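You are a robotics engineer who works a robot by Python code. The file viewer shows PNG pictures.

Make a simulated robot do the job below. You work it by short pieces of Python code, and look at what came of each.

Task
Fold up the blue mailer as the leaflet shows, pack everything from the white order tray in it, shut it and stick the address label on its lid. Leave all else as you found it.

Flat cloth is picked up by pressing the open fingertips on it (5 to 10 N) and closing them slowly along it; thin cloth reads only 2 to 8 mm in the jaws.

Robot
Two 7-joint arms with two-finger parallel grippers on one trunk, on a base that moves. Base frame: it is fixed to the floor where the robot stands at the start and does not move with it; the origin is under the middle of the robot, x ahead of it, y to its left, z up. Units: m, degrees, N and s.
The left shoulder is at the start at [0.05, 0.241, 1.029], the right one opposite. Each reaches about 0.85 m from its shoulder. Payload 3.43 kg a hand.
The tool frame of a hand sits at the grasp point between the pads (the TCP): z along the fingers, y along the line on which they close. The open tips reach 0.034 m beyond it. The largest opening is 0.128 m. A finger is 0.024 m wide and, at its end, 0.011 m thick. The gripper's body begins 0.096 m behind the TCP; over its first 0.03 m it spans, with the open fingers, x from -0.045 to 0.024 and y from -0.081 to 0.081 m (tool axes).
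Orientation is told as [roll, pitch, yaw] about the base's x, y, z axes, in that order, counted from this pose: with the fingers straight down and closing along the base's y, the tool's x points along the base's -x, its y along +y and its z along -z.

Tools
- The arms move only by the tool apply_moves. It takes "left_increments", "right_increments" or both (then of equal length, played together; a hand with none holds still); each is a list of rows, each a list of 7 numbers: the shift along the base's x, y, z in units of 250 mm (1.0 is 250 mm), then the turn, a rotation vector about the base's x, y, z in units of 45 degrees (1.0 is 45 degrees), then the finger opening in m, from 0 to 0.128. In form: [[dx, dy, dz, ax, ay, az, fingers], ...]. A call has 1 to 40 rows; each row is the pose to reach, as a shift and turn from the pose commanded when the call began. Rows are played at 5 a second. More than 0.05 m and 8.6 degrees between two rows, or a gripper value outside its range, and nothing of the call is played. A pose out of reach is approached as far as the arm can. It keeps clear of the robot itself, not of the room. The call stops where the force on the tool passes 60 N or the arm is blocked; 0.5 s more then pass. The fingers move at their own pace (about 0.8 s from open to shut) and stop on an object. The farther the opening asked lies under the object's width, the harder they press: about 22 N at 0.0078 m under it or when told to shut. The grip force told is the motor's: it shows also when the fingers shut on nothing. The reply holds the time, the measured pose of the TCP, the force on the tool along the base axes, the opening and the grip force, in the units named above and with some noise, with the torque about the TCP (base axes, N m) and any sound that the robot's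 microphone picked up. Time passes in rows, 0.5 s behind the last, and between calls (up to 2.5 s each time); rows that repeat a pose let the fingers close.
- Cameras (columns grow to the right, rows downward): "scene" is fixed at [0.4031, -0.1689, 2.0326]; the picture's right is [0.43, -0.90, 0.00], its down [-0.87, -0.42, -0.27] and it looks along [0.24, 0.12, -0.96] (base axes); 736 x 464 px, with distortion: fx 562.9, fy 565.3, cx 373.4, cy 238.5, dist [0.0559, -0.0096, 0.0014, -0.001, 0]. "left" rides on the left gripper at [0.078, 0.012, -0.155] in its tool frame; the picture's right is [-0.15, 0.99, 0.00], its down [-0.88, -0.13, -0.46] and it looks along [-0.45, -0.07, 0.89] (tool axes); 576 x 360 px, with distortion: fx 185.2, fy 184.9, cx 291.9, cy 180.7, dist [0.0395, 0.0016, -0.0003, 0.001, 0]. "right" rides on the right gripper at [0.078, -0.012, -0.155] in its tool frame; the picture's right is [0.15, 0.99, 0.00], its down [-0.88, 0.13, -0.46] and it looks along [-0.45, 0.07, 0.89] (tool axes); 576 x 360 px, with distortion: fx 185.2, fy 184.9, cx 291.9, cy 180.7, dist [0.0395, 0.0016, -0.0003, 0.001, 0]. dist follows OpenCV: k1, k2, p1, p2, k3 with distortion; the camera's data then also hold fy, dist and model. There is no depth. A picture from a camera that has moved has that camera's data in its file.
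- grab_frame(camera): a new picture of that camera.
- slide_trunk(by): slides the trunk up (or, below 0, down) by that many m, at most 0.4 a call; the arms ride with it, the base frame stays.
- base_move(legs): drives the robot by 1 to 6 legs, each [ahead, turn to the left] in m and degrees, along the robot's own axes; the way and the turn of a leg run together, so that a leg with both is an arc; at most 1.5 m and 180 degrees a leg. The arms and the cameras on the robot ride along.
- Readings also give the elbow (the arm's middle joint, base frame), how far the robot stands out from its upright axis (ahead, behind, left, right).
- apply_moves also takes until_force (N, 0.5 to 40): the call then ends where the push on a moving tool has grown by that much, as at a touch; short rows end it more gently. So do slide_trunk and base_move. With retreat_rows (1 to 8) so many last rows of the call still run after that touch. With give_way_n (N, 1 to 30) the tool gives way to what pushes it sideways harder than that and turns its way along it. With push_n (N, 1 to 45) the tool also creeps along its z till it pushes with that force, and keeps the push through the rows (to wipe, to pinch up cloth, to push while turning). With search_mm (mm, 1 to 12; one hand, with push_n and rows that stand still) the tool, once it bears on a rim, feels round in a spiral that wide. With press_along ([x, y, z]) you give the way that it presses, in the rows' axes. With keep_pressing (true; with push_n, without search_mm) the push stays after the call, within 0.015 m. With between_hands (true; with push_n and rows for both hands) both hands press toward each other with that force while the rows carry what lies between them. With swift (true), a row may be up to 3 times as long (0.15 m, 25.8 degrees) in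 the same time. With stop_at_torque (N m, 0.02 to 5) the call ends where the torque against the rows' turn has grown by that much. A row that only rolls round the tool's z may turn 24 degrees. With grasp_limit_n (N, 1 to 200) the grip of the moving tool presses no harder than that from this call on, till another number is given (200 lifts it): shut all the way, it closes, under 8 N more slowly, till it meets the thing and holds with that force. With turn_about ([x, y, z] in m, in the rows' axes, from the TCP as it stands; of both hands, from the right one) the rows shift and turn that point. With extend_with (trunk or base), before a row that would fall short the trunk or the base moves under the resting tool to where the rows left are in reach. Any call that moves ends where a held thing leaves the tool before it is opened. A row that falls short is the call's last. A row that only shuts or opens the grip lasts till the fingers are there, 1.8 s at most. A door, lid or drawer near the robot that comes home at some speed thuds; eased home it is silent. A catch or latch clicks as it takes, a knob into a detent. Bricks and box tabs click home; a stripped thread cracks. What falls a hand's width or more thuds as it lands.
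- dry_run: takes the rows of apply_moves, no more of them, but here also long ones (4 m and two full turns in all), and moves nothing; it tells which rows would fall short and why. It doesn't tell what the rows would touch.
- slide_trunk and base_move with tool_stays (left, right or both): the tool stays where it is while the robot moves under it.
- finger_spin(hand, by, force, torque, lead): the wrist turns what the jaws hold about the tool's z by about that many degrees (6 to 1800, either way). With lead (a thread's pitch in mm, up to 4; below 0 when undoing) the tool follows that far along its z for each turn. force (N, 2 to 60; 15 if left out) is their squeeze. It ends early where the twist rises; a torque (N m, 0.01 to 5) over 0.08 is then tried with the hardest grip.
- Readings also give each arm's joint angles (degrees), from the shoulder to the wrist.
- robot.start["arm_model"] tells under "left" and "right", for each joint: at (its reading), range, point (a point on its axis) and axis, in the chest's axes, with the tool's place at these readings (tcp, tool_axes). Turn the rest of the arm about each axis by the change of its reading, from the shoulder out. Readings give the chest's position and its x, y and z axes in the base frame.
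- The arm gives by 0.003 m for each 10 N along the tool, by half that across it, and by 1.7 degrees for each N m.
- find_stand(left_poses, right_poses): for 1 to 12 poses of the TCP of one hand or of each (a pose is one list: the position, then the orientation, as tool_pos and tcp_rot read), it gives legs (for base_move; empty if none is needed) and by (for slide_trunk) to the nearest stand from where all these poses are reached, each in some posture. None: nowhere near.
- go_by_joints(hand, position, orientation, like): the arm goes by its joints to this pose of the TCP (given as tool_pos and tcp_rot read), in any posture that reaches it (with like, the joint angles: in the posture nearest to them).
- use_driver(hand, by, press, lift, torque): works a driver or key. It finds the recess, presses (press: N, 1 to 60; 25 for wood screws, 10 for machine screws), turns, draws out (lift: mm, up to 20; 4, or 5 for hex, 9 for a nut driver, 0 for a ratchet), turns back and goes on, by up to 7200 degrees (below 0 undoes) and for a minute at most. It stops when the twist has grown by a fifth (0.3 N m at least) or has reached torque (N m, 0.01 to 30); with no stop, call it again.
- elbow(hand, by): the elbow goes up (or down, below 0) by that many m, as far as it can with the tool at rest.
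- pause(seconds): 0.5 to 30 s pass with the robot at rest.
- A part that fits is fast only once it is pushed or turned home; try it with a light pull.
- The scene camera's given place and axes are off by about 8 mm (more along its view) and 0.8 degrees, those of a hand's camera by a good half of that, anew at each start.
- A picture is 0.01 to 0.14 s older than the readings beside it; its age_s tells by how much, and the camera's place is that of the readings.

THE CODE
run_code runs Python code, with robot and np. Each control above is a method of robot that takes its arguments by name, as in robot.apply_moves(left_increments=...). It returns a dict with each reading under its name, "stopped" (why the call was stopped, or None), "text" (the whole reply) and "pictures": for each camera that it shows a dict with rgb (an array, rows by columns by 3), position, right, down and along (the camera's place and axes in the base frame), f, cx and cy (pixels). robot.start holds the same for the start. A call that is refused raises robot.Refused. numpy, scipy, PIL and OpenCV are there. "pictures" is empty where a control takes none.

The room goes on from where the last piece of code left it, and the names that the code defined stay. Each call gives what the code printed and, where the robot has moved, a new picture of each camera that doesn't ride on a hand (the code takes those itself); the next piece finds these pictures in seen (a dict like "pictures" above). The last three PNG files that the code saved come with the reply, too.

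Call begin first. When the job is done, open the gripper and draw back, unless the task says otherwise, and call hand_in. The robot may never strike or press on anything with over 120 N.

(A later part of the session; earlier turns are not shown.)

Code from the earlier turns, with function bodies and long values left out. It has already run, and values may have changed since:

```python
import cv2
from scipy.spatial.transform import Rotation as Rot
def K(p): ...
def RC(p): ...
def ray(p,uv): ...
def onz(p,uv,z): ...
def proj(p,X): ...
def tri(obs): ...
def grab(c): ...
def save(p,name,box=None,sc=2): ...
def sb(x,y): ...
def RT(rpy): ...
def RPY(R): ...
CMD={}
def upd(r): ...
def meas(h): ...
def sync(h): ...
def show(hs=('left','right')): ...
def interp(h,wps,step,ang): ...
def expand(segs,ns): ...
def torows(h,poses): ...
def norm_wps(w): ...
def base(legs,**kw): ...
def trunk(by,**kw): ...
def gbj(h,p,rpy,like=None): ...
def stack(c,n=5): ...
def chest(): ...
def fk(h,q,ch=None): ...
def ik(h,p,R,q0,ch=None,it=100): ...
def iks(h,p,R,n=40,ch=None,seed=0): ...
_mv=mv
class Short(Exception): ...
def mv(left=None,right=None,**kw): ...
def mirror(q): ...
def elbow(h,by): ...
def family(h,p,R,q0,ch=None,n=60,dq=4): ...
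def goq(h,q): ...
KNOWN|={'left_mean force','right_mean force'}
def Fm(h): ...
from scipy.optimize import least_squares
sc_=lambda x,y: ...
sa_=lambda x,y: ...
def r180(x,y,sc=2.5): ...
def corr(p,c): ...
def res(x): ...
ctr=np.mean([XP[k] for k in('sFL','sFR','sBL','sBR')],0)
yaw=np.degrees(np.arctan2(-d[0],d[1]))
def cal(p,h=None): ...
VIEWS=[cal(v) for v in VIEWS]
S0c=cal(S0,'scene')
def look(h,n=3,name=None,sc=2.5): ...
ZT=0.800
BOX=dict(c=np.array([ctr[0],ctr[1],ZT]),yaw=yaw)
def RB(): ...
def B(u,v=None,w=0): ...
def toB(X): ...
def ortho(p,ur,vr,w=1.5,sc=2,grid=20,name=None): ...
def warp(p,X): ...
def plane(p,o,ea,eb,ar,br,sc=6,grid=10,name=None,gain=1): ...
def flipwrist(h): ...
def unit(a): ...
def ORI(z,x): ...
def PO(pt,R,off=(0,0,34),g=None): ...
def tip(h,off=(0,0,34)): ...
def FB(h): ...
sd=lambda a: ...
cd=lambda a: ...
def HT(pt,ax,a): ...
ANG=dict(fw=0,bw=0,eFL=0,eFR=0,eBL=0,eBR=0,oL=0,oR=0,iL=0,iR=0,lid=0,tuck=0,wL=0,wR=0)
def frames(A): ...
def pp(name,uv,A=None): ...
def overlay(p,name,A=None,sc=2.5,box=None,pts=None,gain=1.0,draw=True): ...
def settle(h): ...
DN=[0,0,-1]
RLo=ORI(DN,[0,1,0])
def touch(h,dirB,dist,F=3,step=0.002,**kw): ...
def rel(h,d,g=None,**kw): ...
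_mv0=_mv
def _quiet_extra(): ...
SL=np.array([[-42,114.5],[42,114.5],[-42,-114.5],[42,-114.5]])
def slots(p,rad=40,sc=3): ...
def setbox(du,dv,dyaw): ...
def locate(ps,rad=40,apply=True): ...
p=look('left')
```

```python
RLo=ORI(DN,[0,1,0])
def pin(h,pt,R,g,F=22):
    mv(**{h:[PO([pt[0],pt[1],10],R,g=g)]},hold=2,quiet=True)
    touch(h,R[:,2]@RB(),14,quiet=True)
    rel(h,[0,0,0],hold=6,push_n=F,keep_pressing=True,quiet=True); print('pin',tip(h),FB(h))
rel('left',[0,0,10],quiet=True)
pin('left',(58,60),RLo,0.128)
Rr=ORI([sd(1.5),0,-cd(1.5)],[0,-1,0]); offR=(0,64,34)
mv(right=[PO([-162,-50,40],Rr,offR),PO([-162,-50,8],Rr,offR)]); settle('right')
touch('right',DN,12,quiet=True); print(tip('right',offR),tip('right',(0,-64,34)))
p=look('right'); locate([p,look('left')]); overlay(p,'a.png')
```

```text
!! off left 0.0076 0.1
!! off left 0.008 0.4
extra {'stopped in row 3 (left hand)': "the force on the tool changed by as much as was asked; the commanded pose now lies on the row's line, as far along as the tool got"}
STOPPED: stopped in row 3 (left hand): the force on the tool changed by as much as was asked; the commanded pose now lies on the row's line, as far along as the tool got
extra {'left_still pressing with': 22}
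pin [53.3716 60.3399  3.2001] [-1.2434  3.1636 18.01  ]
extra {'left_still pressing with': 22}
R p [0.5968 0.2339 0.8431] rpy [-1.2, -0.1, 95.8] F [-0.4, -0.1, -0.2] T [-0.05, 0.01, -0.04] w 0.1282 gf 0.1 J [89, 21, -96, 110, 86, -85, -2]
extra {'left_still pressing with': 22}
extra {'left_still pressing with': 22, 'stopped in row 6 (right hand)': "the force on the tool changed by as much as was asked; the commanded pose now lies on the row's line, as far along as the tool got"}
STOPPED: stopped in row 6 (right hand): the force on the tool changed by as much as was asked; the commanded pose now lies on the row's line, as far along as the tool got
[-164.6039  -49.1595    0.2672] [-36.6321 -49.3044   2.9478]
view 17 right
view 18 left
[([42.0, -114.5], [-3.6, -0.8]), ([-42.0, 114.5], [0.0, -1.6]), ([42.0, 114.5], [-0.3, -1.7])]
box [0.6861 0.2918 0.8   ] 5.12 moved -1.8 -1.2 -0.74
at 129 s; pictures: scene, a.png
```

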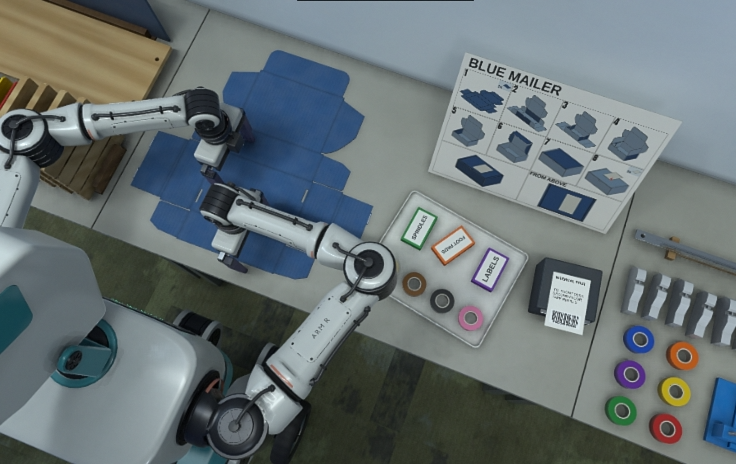

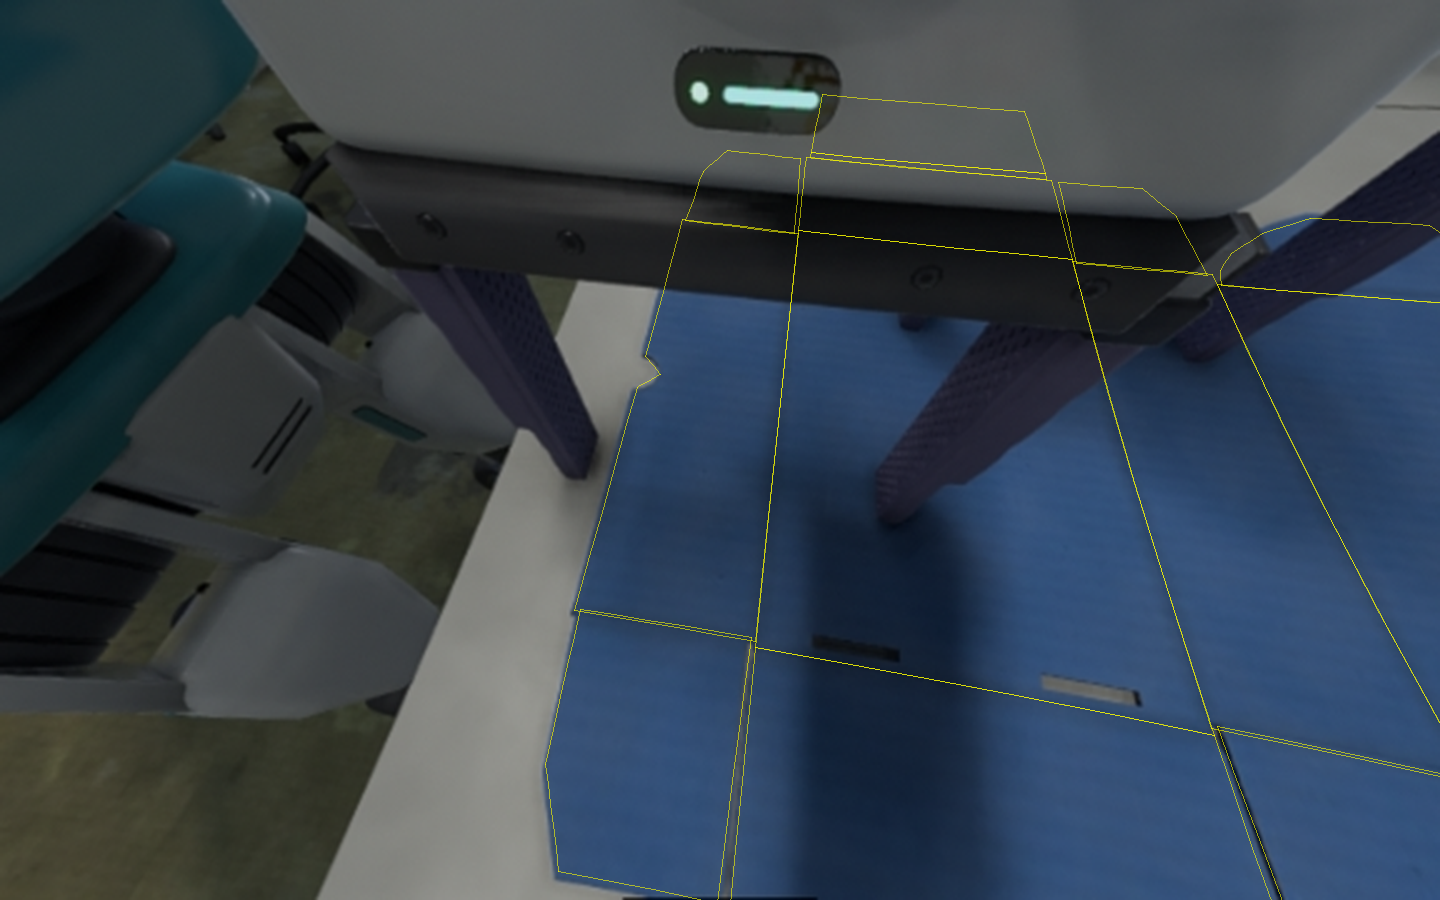

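```python
import re
_print=print
def _mvq(*a,**k):
    return _mv0(*a,**k)
KNOWN|={'left_still pressing with','right_still pressing with'}|{f'stopped in row {i} ({h} hand)' for i in range(45) for h in('left','right')}
Rr=ORI([sd(2.5),0,-cd(2.5)],[0,-1,0])
mv(right=[PO([-162,-50,5],Rr,offR)],quiet=True); settle('right')
touch('right',DN,10,quiet=True); print(tip('right',offR),tip('right',(0,-64,34)))
rel('right',[0,0,-0.8],hold=3,quiet=True); print(tip('right',offR),FB('right'))
for i in range(9):
    rel('right',[2,0,0],hold=3,quiet=True); f=FB('right'); print(tip('right',offR),f)
    if f[0]<-5: break
```

```text
STOPPED: stopped in row 5 (right hand): the force on the tool changed by as much as was asked; the commanded pose now lies on the row's line, as far along as the tool got
[-162.5621  -51.3992    0.7408] [-34.6841 -51.2351   6.324 ]
[-160.8507  -50.9442    1.1318] [-0.5776 -0.7314  0.5   ]
[-160.1666  -47.7926   -0.1682] [-0.0329 -0.479   0.54  ]
[-157.7541  -51.1213    0.4318] [-0.0773 -0.4148  0.76  ]
[-154.6054  -49.4875    0.7318] [-0.3339 -0.1408  0.42  ]
[-155.3665  -49.0176    0.0318] [-0.0523 -0.1359  0.92  ]
[-152.6954  -51.1515    0.0682] [-1.131   0.1516  1.88  ]
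[-149.672   -50.2514    0.0498] [-2.452 -0.473  1.31 ]
[-150.8384  -51.4601    1.1776] [-6.5153 -0.4401 -0.69  ]
at 140 s; pictures: scene
```

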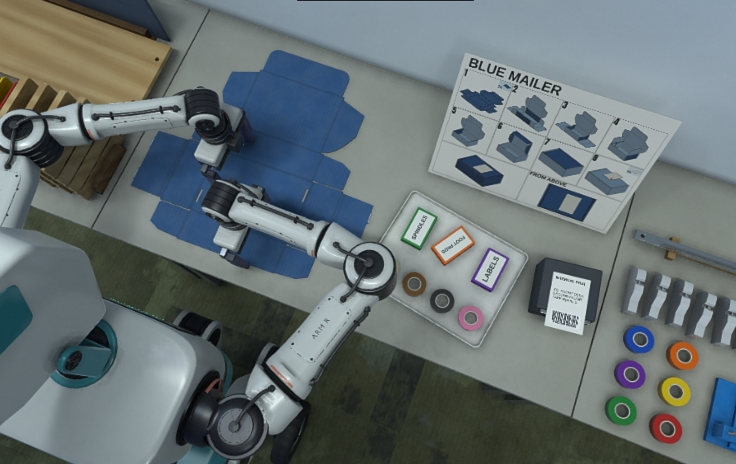

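```python
def ctip(h,off=(0,0,34)): return toB(CMD[h][0]+CMD[h][1]@np.array(off,float)/1000)
c0=ctip('right',offR); print(c0)
for a in(3,6,10,15,20):
    pt=c0+[72*(1-cd(a)),0,72*sd(a)]
    mv(right=[PO(pt,Rr,offR)],step=0.002,hold=3,quiet=True); print(a,tip('right',offR),FB('right'))
p=look('right'); overlay(p,'a.png',dict(ANG,fw=20))
```

```text
[-148.5621  -51.3992   -0.0592]
3 [-151.3548  -50.7991    2.359 ] [-5.8294 -0.853  -1.24  ]
6 [-149.7881  -51.5914    6.15  ] [-4.4288  0.5476 -1.43  ]
10 [-149.8233  -51.7029   10.659 ] [-4.7976 -0.6543 -1.82  ]
15 [-144.7614  -51.6751   18.3318] [-0.0507 -0.0055 -0.22  ]
20 [-143.2048  -51.1118   24.2318] [-0.1357 -0.0581  0.03  ]
view 19 right
at 147 s; pictures: scene, a.png
```

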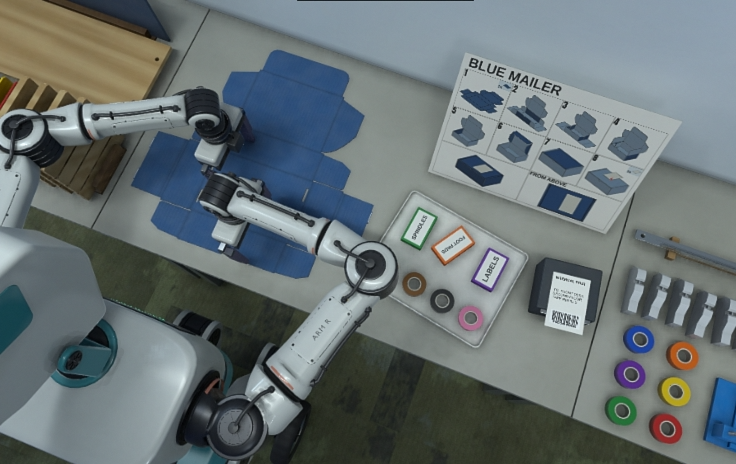

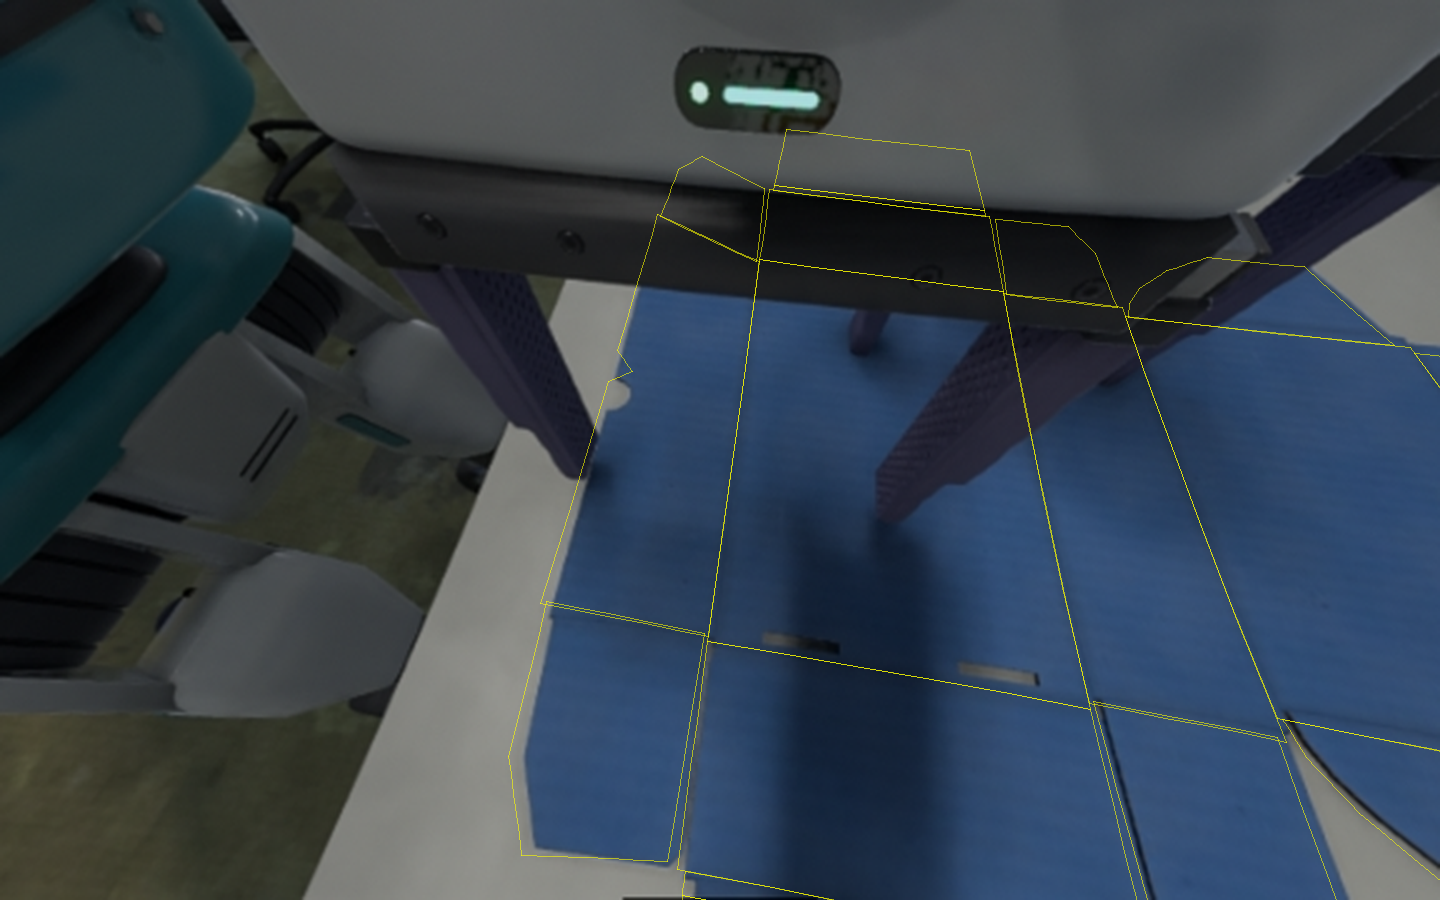

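```python
def disp2raw(p,xy,sc=2.5,box=(0,0)):
    H,W=p['rgb'].shape[:2]; uv=np.array(xy,float)/sc+np.array(box[:2])-0.5+0.5/sc
    return np.array([W-1,H-1])-uv if p.get('hand','scene')!='scene' else uv
def fit(obs,free,apply=True,prior=30):
    # obs: (view, panel, (u,v), raw pixel)
    def unpack(x):
        A=dict(ANG); d=np.zeros(3)
        for k,v in zip(free,x):
            if k in A: A[k]=ANG[k]+v
            else: d['uvy'.index(k)]=v
        return A,d
    def rs(x):
        A,d=unpack(x); Rz=Rot.from_euler('z',d[2],degrees=True).as_matrix()
        return np.r_[np.concatenate([proj(p,B(Rz@pp(n,uv,A)+[d[0],d[1],0]))-px for p,n,uv,px in obs]),x/prior*0.3]
    so=least_squares(rs,np.zeros(len(free)),diff_step=None,x_scale=1.0); A,d=unpack(so.x)
    print({k:round(A[k],1) for k in free if k in A},d.round(1),'res',so.fun[:-len(free)].reshape(-1,2).round(1).tolist())
    if apply:
        ANG.update(A)
        if np.any(d): setbox(*d)
def ob(p,L,sc=2.5,box=(0,0)): return [(p,n,uv,disp2raw(p,xy,sc,box)) for n,uv,xy in L]
fit(ob(VIEWS[19],[('fw',(-152,-118),(551,617)),('fw',(-152,-10),(606,411)),('eFR',(-134,-192),(535,847)),('eFR',(-147,-167),(524,765)),('base',(42,-114.5),(998,673)),('base',(-42,-114.5),(802,643))]),['fw','eFR','u','v'])
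overlay(VIEWS[19],'a.png',box=(150,100,450,360),sc=4,gain=1.4)
```

```text
{'fw': np.float64(0.5), 'eFR': np.float64(0.6)} [ 2.7 -2.1  0. ] res [[0.2, 0.3], [-2.0, 0.8], [0.8, 0.1], [0.7, 4.3], [-0.6, -3.9], [0.4, -1.9]]
box [0.689 0.29  0.8  ] 5.12 moved 2.7 -2.1 0.0
at 147 s; pictures: a.png
```

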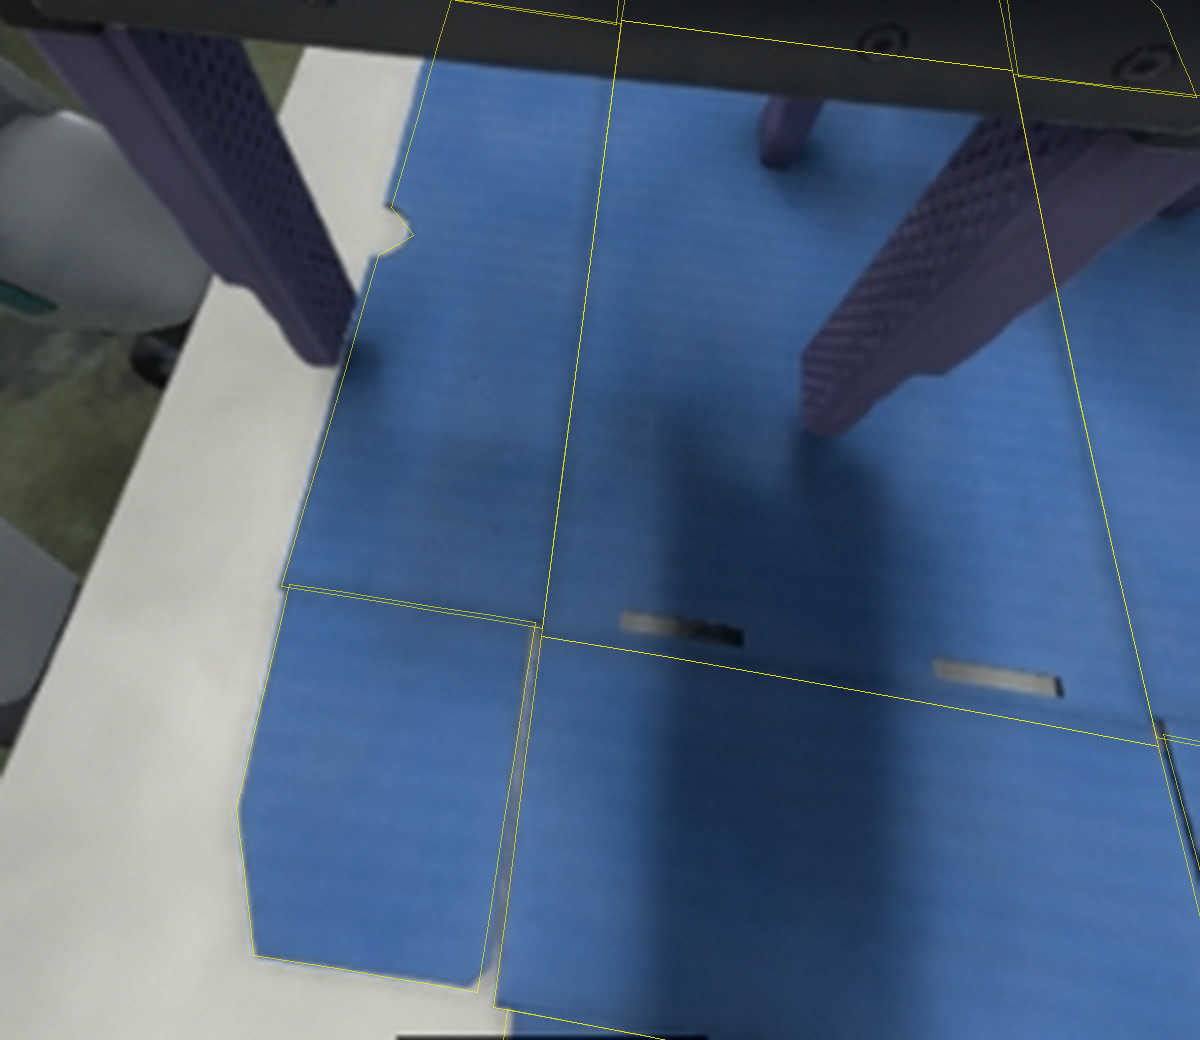

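```python
def free(h,d=(0,0,15),g=None):
    rel(h,d,g=g,step=0.01,hold=1,quiet=True); ps=[meas(h)]
    for i in range(2): upd(robot.pause(seconds=0.5)); ps.append(meas(h))
    CMD[h][0]=np.mean([p for p,_ in ps],0); CMD[h][1]=Rot.from_matrix([R for _,R in ps]).mean().as_matrix()
def pin(h,pt,R,g,F=22,off=(0,0,34)):
    mv(**{h:[PO([pt[0],pt[1],14],R,off,g=g)]},hold=2,quiet=True)
    touch(h,DN,18,quiet=True)
    rel(h,[0,0,0],hold=8,push_n=F,keep_pressing=True,press_along=[0,0,-1],quiet=True); print('pin',tip(h,off),FB(h))
free('left',(0,0,25)); mv(right=[PO([-162,-40,30],Rr,offR)],quiet=True)
pl,pr=look('left'),look('right'); locate([pl,pr]); ANG.update(fw=0,eFR=0)
RLt=ORI([0,-sd(25),-cd(25)],[0,1,0])
mv(left=[PO([55,28,20],RLt)],right=[PO([-162,-26,20],Rr,offR)],dry=True)
mv(left=[PO([55,28,20],RLt)],right=[PO([-162,-26,20],Rr,offR)])
overlay(pr,'a.png')
```

```text
!! off left 0.0112 0.2
view 20 left
view 21 right
[([-42.0, 114.5], [-1.6, 2.7]), ([42.0, 114.5], [-2.5, 4.1]), ([42.0, -114.5], [-1.1, 3.0])]
box [0.6872 0.293  0.8   ] 5.4 moved -1.5 3.2 0.28
dry 4 every row is in reach
L p [0.7365 0.34   0.8495] rpy [-0.1, -24.6, -84.5] F [0.6, -0.5, 0.4] T [0.0, 0.02, 0.01] w 0.1279 gf 0.1 J [79, 30, -82, 83, 96, -72, -40]
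R p [0.5924 0.2583 0.8564] rpy [-2.6, -0.1, 95.1] F [-1.0, -0.3, 0.2] T [0.02, 0.0, -0.01] w 0.1282 gf 0.1 J [90, 17, -94, 109, 86, -86, 2]
at 152 s; pictures: scene, a.png
```

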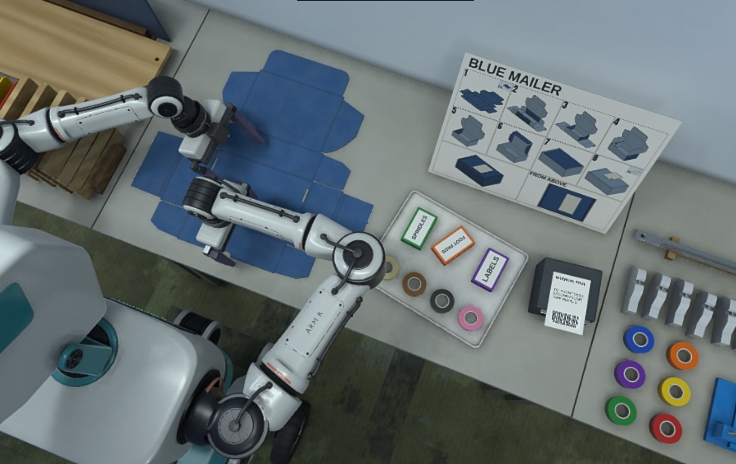

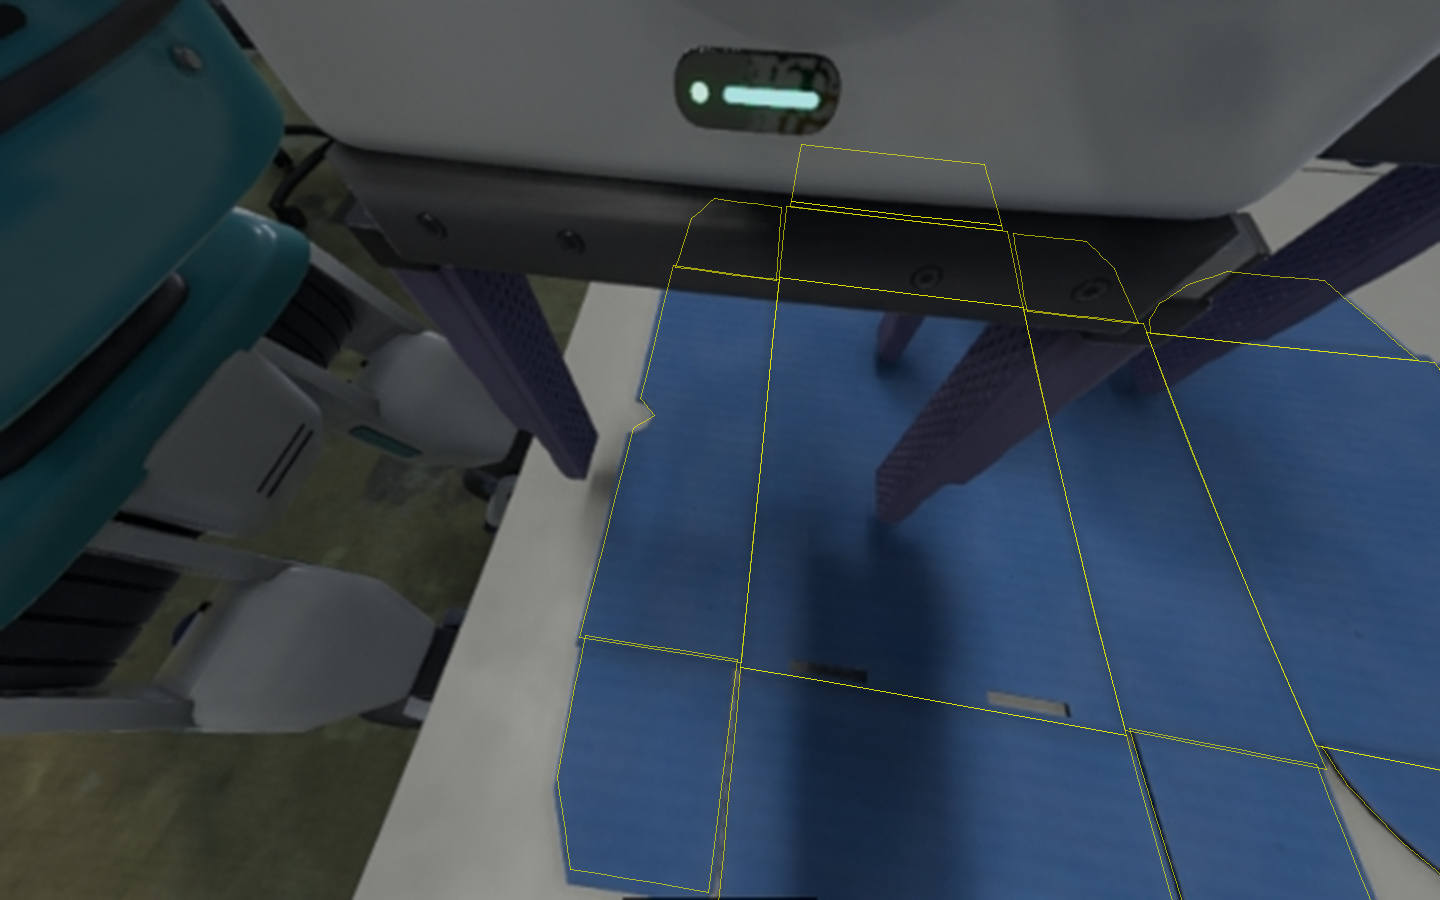

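```python
def Rf(th): return ORI([sd(th),0,-cd(th)],[0,-1,0])
def fwpt(a,r,v=-26): return np.array([-80-r*cd(a),v,1+r*sd(a)])
test=[PO(fwpt(a,r),Rf(th),offR) for a,r,th in[(3,72,5),(10,72,20),(20,72,35),(50,58,38),(90,58,30),(130,58,20)]]
mv(right=test,dry=True)
pin('left',(55,28),RLt,0.128,F=32)
Rr=Rf(3)
mv(right=[PO([-158,-26,5],Rr,offR)],quiet=True); settle('right')
touch('right',DN,10,quiet=True); print(tip('right',offR))
rel('right',[0,0,-1.2],hold=3,quiet=True); print(tip('right',offR),FB('right'))
def creep(h,d,F,n=12,st=1.5,off=(0,0,34)):
    d=unit(d)
    for i in range(n):
        rel(h,d*st,hold=2,quiet=True); f=FB(h)
        if -f@d>F: break
    print('creep',i,tip(h,off),f); return -f@d>F
creep('right',[1,0,0],9,off=offR)
```

```text
dry 13 every row is in reach
STOPPED: stopped in row 5 (left hand): the force on the tool changed by as much as was asked; the commanded pose now lies on the row's line, as far along as the tool got
pin [54.7426 28.2913  7.5612] [-4.0075  3.6135 25.35  ]
STOPPED: stopped in row 3 (right hand): the force on the tool changed by as much as was asked; the commanded pose now lies on the row's line, as far along as the tool got
[-156.4722  -25.8361    0.7804]
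[-156.2046  -25.8086    0.6972] [-0.6263  0.0693  1.16  ]
creep 6 [-150.3109  -27.212     0.959 ] [-9.3041 -0.6668  1.2   ]
at 166 s; pictures: scene
```

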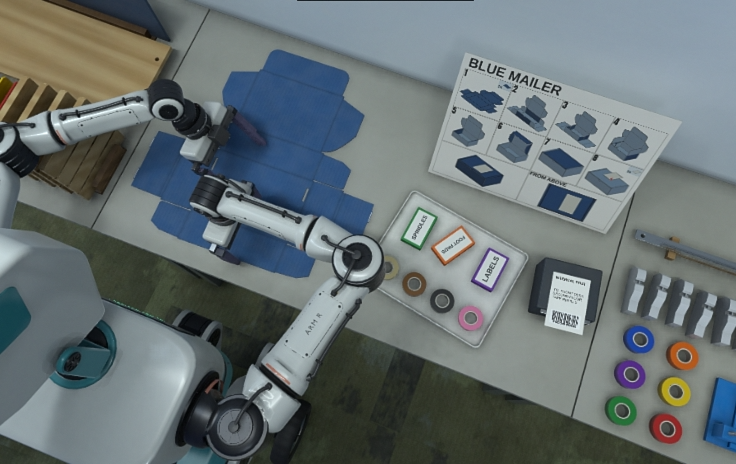

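```python
c0=ctip('right',offR); print(c0)
def arcpt(a,dr=0): return c0+[72-(72-dr)*cd(a),0,(72-dr)*sd(a)]
mv(right=[PO(arcpt(a),Rf(th),offR) for a,th in[(2,5),(4,10),(6,16),(8,22),(10,27),(13,32),(16,35),(20,38)]],step=0.01,ang=6,hold=3,quiet=True)
print(tip('right',offR),FB('right'),FB('left'))
p=look('right'); overlay(p,'a.png',dict(ANG,fw=20))
```

```text
[-145.9722  -25.8361   -0.4196]
[-141.4179  -27.0293   23.2096] [ 0.0494 -0.1152  0.05  ] [-1.7938  4.3985 31.82  ]
view 22 right
at 169 s; pictures: scene, a.png
```

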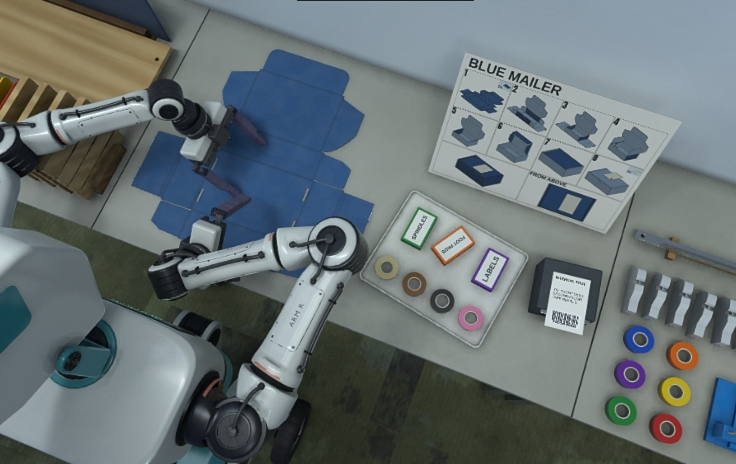

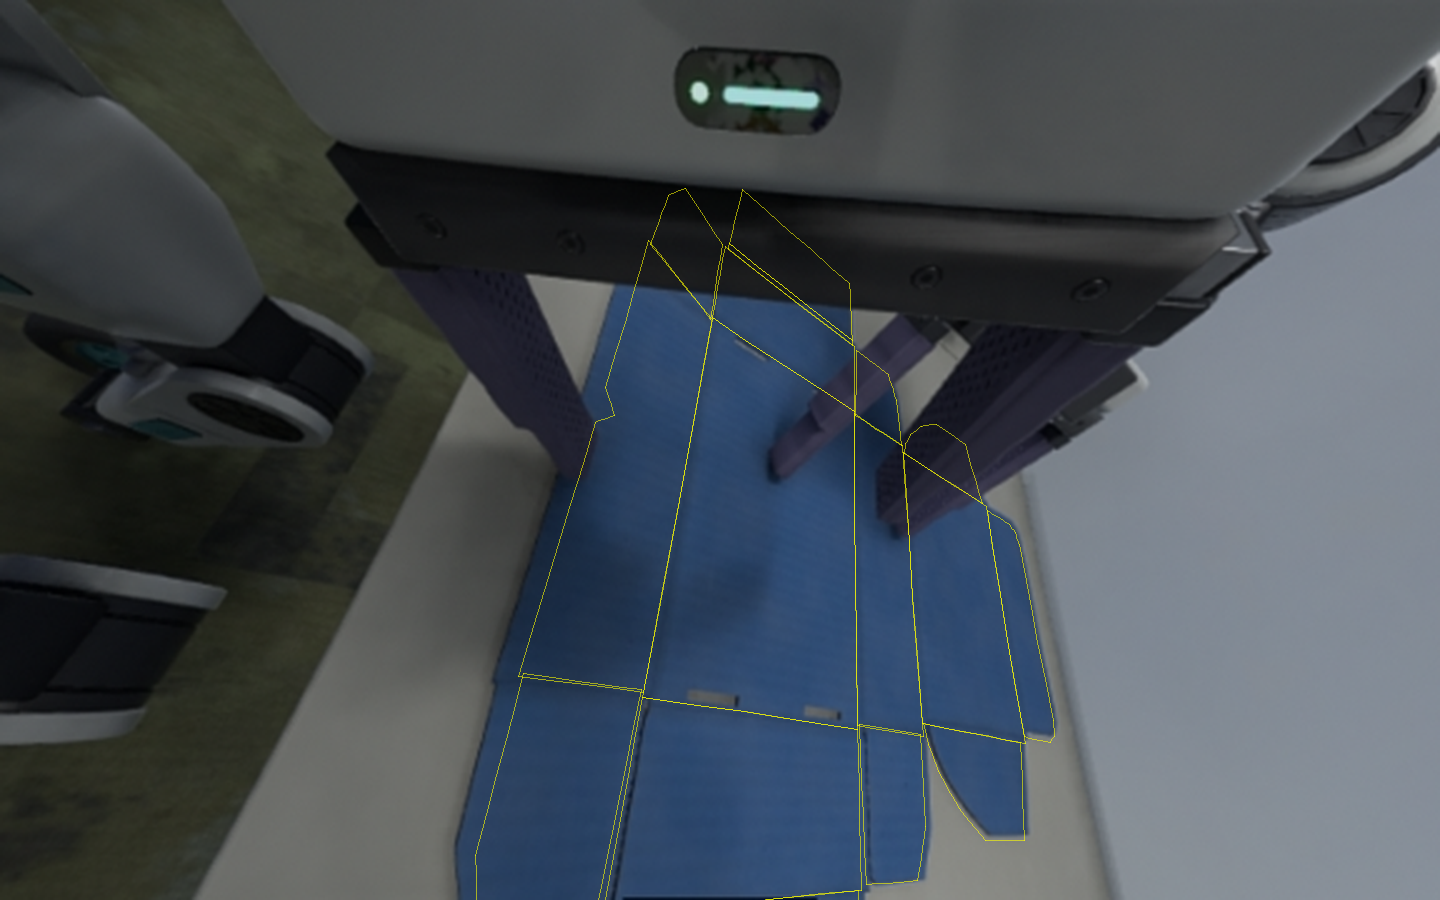

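```python
fit(ob(VIEWS[22],[('fw',(-152,-118),(495,683)),('eFR',(-147,-167),(454,838)),('base',(42,-114.5),(821,713)),('base',(-42,-114.5),(712,698)),('wR',(278,-174),(1024,834))]),['fw','u','v','y'],apply=False)
mv(right=[PO([-170,-100,60],ORI([0.3,0.3,-1],[0,-1,0])),PO([-150,-215,15],ORI([0,sd(45),-cd(45)],[0,-1,0]))],dry=True)
overlay(VIEWS[22],'a.png',box=(150,100,450,360),sc=4,gain=1.6)
```

```text
{'fw': np.float64(-4.8)} [ 2.3 -0.8  0.9] res [[1.3, 1.0], [-0.6, -0.6], [-0.3, 0.1], [-0.6, 0.0], [-0.9, -0.1]]
dry 9 right hand would fall short: row 3, 4, 5, 6, 7, 8, 9 (row 3: joint 4 at its end (1 is at the shoulder); short by 0.024 m and 6.0 degrees; another posture of the arm reaches the last pose; with extend_with the robot looks for a place from which the rows are in reach)
at 169 s; pictures: scene, a.png
```

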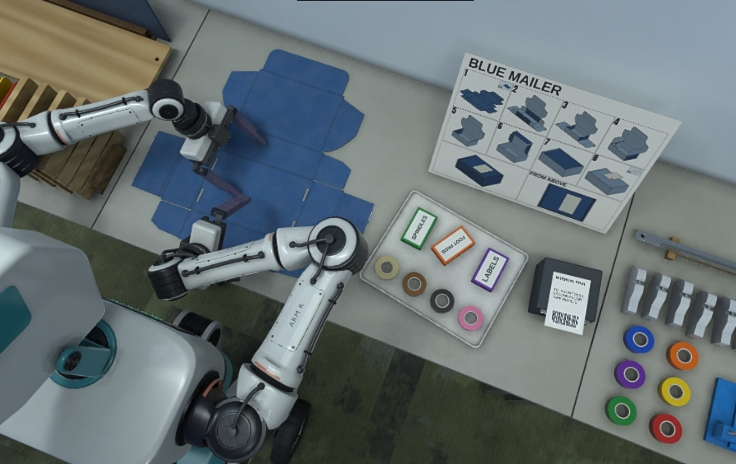

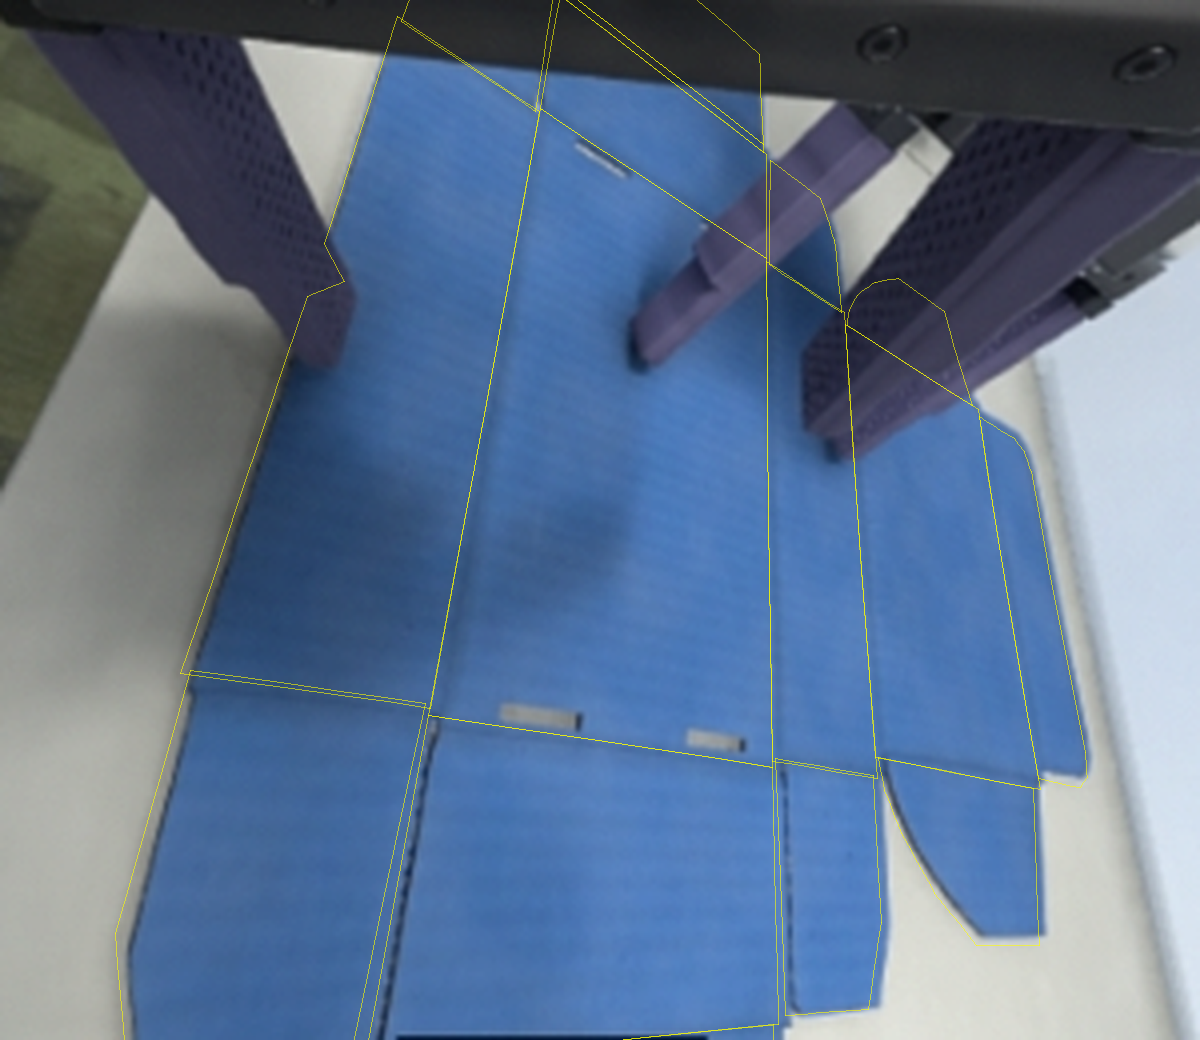

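```python
mv(right=[PO([-150,-60,60],Rf(10),offR),PO([-100,-170,80],Rf(0),offR)],quiet=True)
free('left',(0,0,12)); pl=look('left'); pr=look('right'); locate([pl,pr])
mv(left=[PO([75,0,12],RLt)],quiet=True); touch('left',DN,15,quiet=True)
rel('left',[0,0,0],hold=3,push_n=8,press_along=[0,0,-1],quiet=True); print(tip('left'),FB('left'))
rel('left',[-50,0,0],step=0.005,push_n=8,press_along=[0,0,-1],quiet=True); print(tip('left'),FB('left'))
pl=look('left'); locate([pl],rad=55); overlay(pl,'a.png')
```

```text
!! off left 0.0116 0.2
view 23 left
view 24 right
[([-42.0, 114.5], [0.7, -3.2]), ([42.0, 114.5], [0.5, -1.8]), ([-42.0, -114.5], [3.8, -1.5])]
box [0.6896 0.2913 0.8   ] 6.18 moved 2.2 -2.0 0.77
STOPPED: stopped in row 3 (left hand): the force on the tool changed by as much as was asked; the commanded pose now lies on the row's line, as far along as the tool got
[72.3231 -0.3908  7.5613] [-0.3615  1.3065  6.84  ]
[24.0959  0.754   8.786 ] [ 2.8053 -0.1025  8.2   ]
view 25 left
[([-42.0, 114.5], [-18.2, -25.3]), ([42.0, 114.5], [-18.3, -24.2])]
box [0.6755 0.2649 0.8   ] 6.88 moved -16.8 -24.7 0.7
at 178 s; pictures: scene, a.png
```

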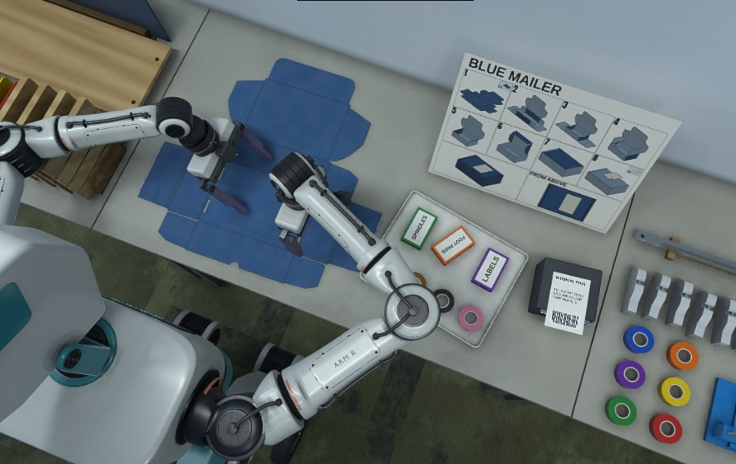

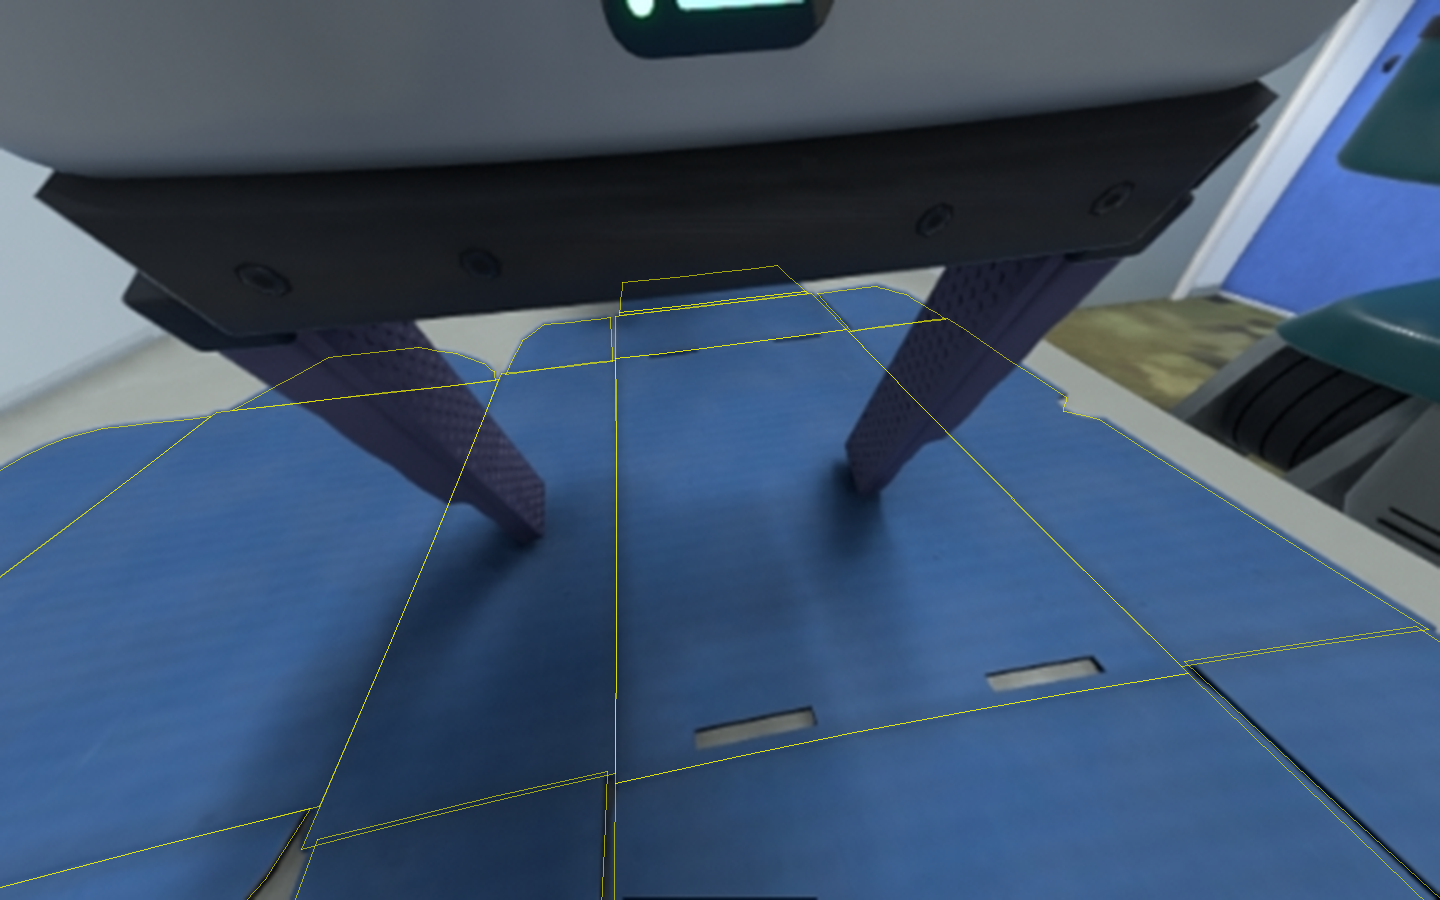

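```python
free('left',(0,0,40))
RLo=ORI(DN,[0,1,0]);RRo=ORI(DN,[0,-1,0])
mv(left=[PO([40,120,90],RLo,g=0.128)],right=[PO([20,-150,90],RRo,g=0.128)],hold=1,quiet=True)
pl=look('left'); pr=look('right'); locate([pl,pr]); overlay(pr,'a.png')
TAB=dict(c=np.array([ctr[0],ctr[1],ZT]),yaw=yaw)
def toT(X): return (np.array(X)-TAB['c'])@Rot.from_euler('z',TAB['yaw'],degrees=True).as_matrix()*1000
def T_(u,v,w=0): return TAB['c']+np.array([u,v,w])@Rot.from_euler('z',TAB['yaw'],degrees=True).as_matrix().T/1000
print('box in table frame',toT(BOX['c']),BOX['yaw']-TAB['yaw'])
for k,v in {'trayFL':(361,277),'trayFR':(477,347),'trayBR':(528,256),'trayBL':(414,191)}.items(): print(k,toT(onz(S0c,v,0.812)))
```

```text
!! off left 0.0049 0.3
view 26 left
view 27 right
[([-42.0, 114.5], [-0.8, -0.2]), ([42.0, 114.5], [-1.6, -0.0]), ([-42.0, -114.5], [-3.0, 0.2]), ([42.0, -114.5], [-2.5, 0.2])]
box [0.6735 0.2647 0.8   ] 6.54 moved -2.0 0.1 -0.34
box in table frame [-48.7289 -29.1173   0.    ] 1.5246167284020604
trayFL [-123.2323 -308.5903   12.    ]
trayFR [-174.4326 -593.476    12.    ]
trayBR [  54.0813 -636.4153   12.    ]
trayBL [ 107.0706 -348.7833   12.    ]
at 182 s; pictures: scene, a.png
```

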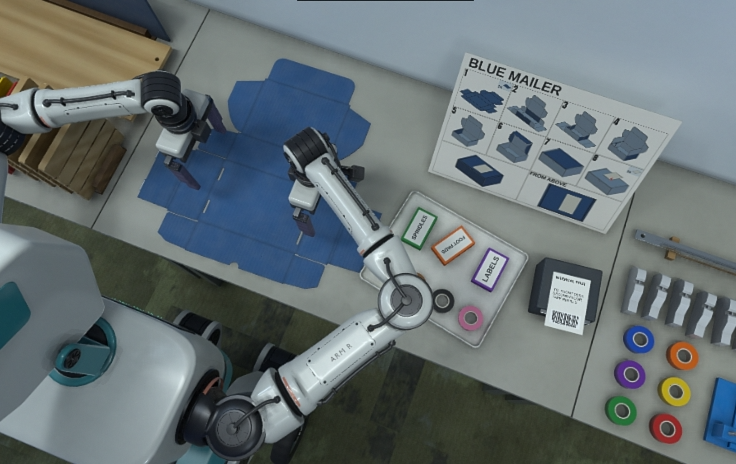

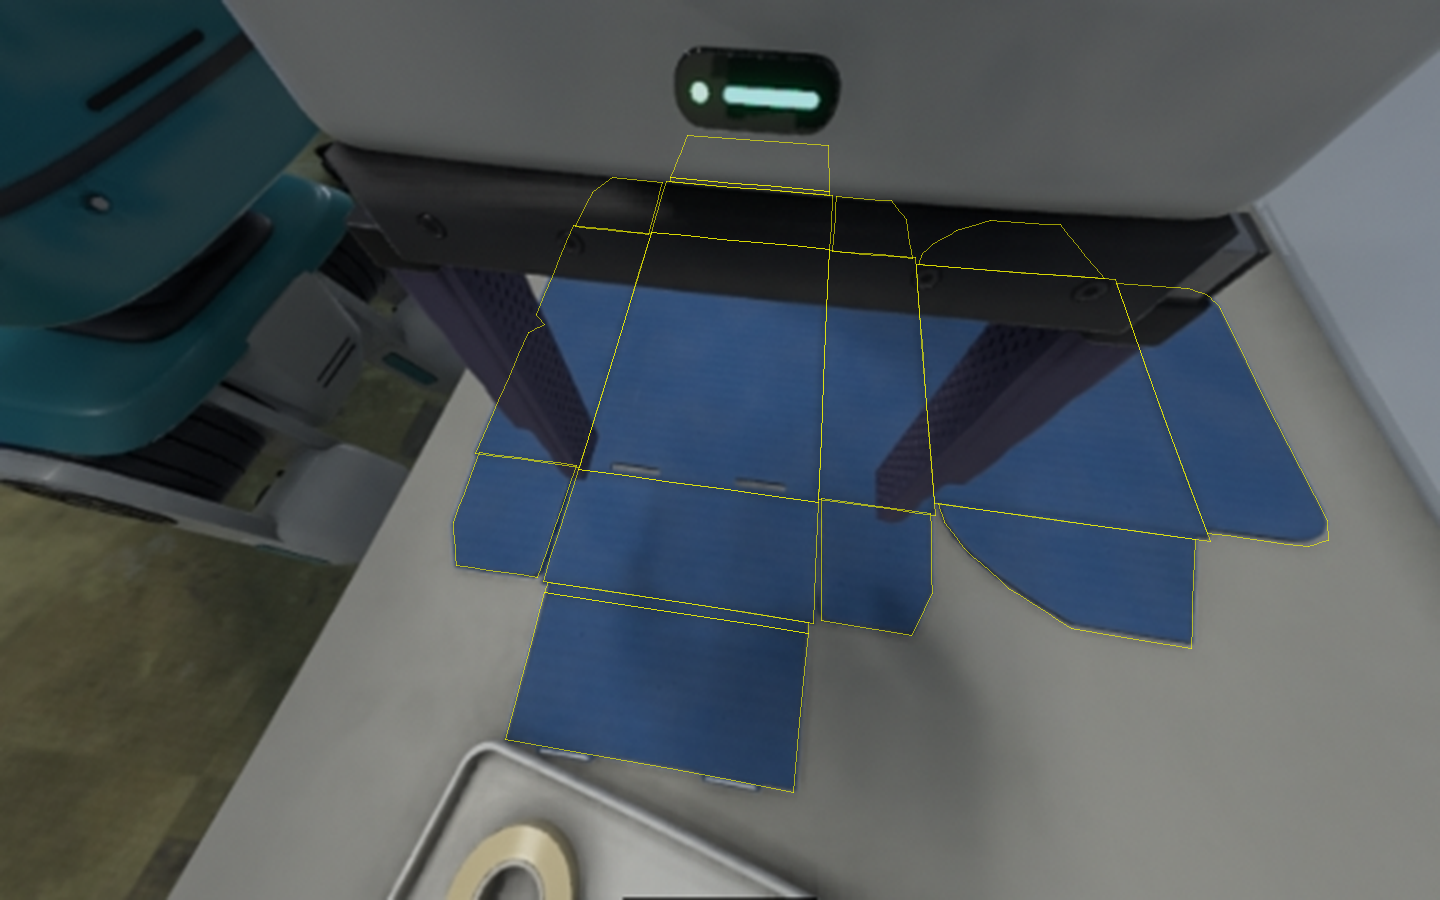

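```python
RLo=ORI(DN,[0,1,0]);RRo=ORI(DN,[0,-1,0])
mv(left=[PO([92,210,60],RLo,g=0.0),PO([92,210,8],RLo,g=0.0)],right=[PO([92,-208,60],RRo,g=0.0),PO([92,-208,8],RRo,g=0.0)],hold=2,quiet=True)
settle('left');settle('right')
touch('left',DN,12,quiet=True);touch('right',DN,12,quiet=True); print(tip('left'),tip('right'))
def rel2(dl,dr,**kw): return mv(left=[(CMD['left'][0]+RB()@np.array(dl,float)/1000,None,None)],right=[(CMD['right'][0]+RB()@np.array(dr,float)/1000,None,None)],**kw)
rel2([-4,32,0],[-4,32,0],step=0.004,push_n=2); print(tip('left'),tip('right'))
pl=look('left'); pr=look('right'); locate([pl,pr]); overlay(pr,'a.png')
```

```text
STOPPED: stopped in row 6 (left hand): the force on the tool changed by as much as was asked; the commanded pose now lies on the row's line, as far along as the tool got
STOPPED: stopped in row 6 (right hand): the force on the tool changed by as much as was asked; the commanded pose now lies on the row's line, as far along as the tool got
[ 90.6974 209.8873  -0.8999] [  92.0051 -206.7586    0.8003]
L p [0.7324 0.5139 0.8349] rpy [0.0, -0.2, -83.6] F [1.4, -0.4, 2.0] T [0.01, -0.04, -0.03] w 0.0 gf 17.7 J [85, 39, -90, 82, 87, -86, -45]
R p [0.7803 0.1003 0.8338] rpy [0.1, 0.0, 96.5] F [0.2, -3.0, 2.3] T [-0.08, -0.01, -0.02] w 0.0002 gf 17.0 J [86, 31, -91, 76, 87, -86, -46]
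[ 86.8537 240.7734   0.9002] [  87.3017 -175.4721   -0.1999]
view 28 left
view 29 right
[([-42.0, 114.5], [0.3, 28.3]), ([-42.0, -114.5], [-3.5, 28.9])]
box [0.6688 0.2922 0.8   ] 5.6 moved -1.6 27.9 -0.94
at 194 s; pictures: scene, a.png
```

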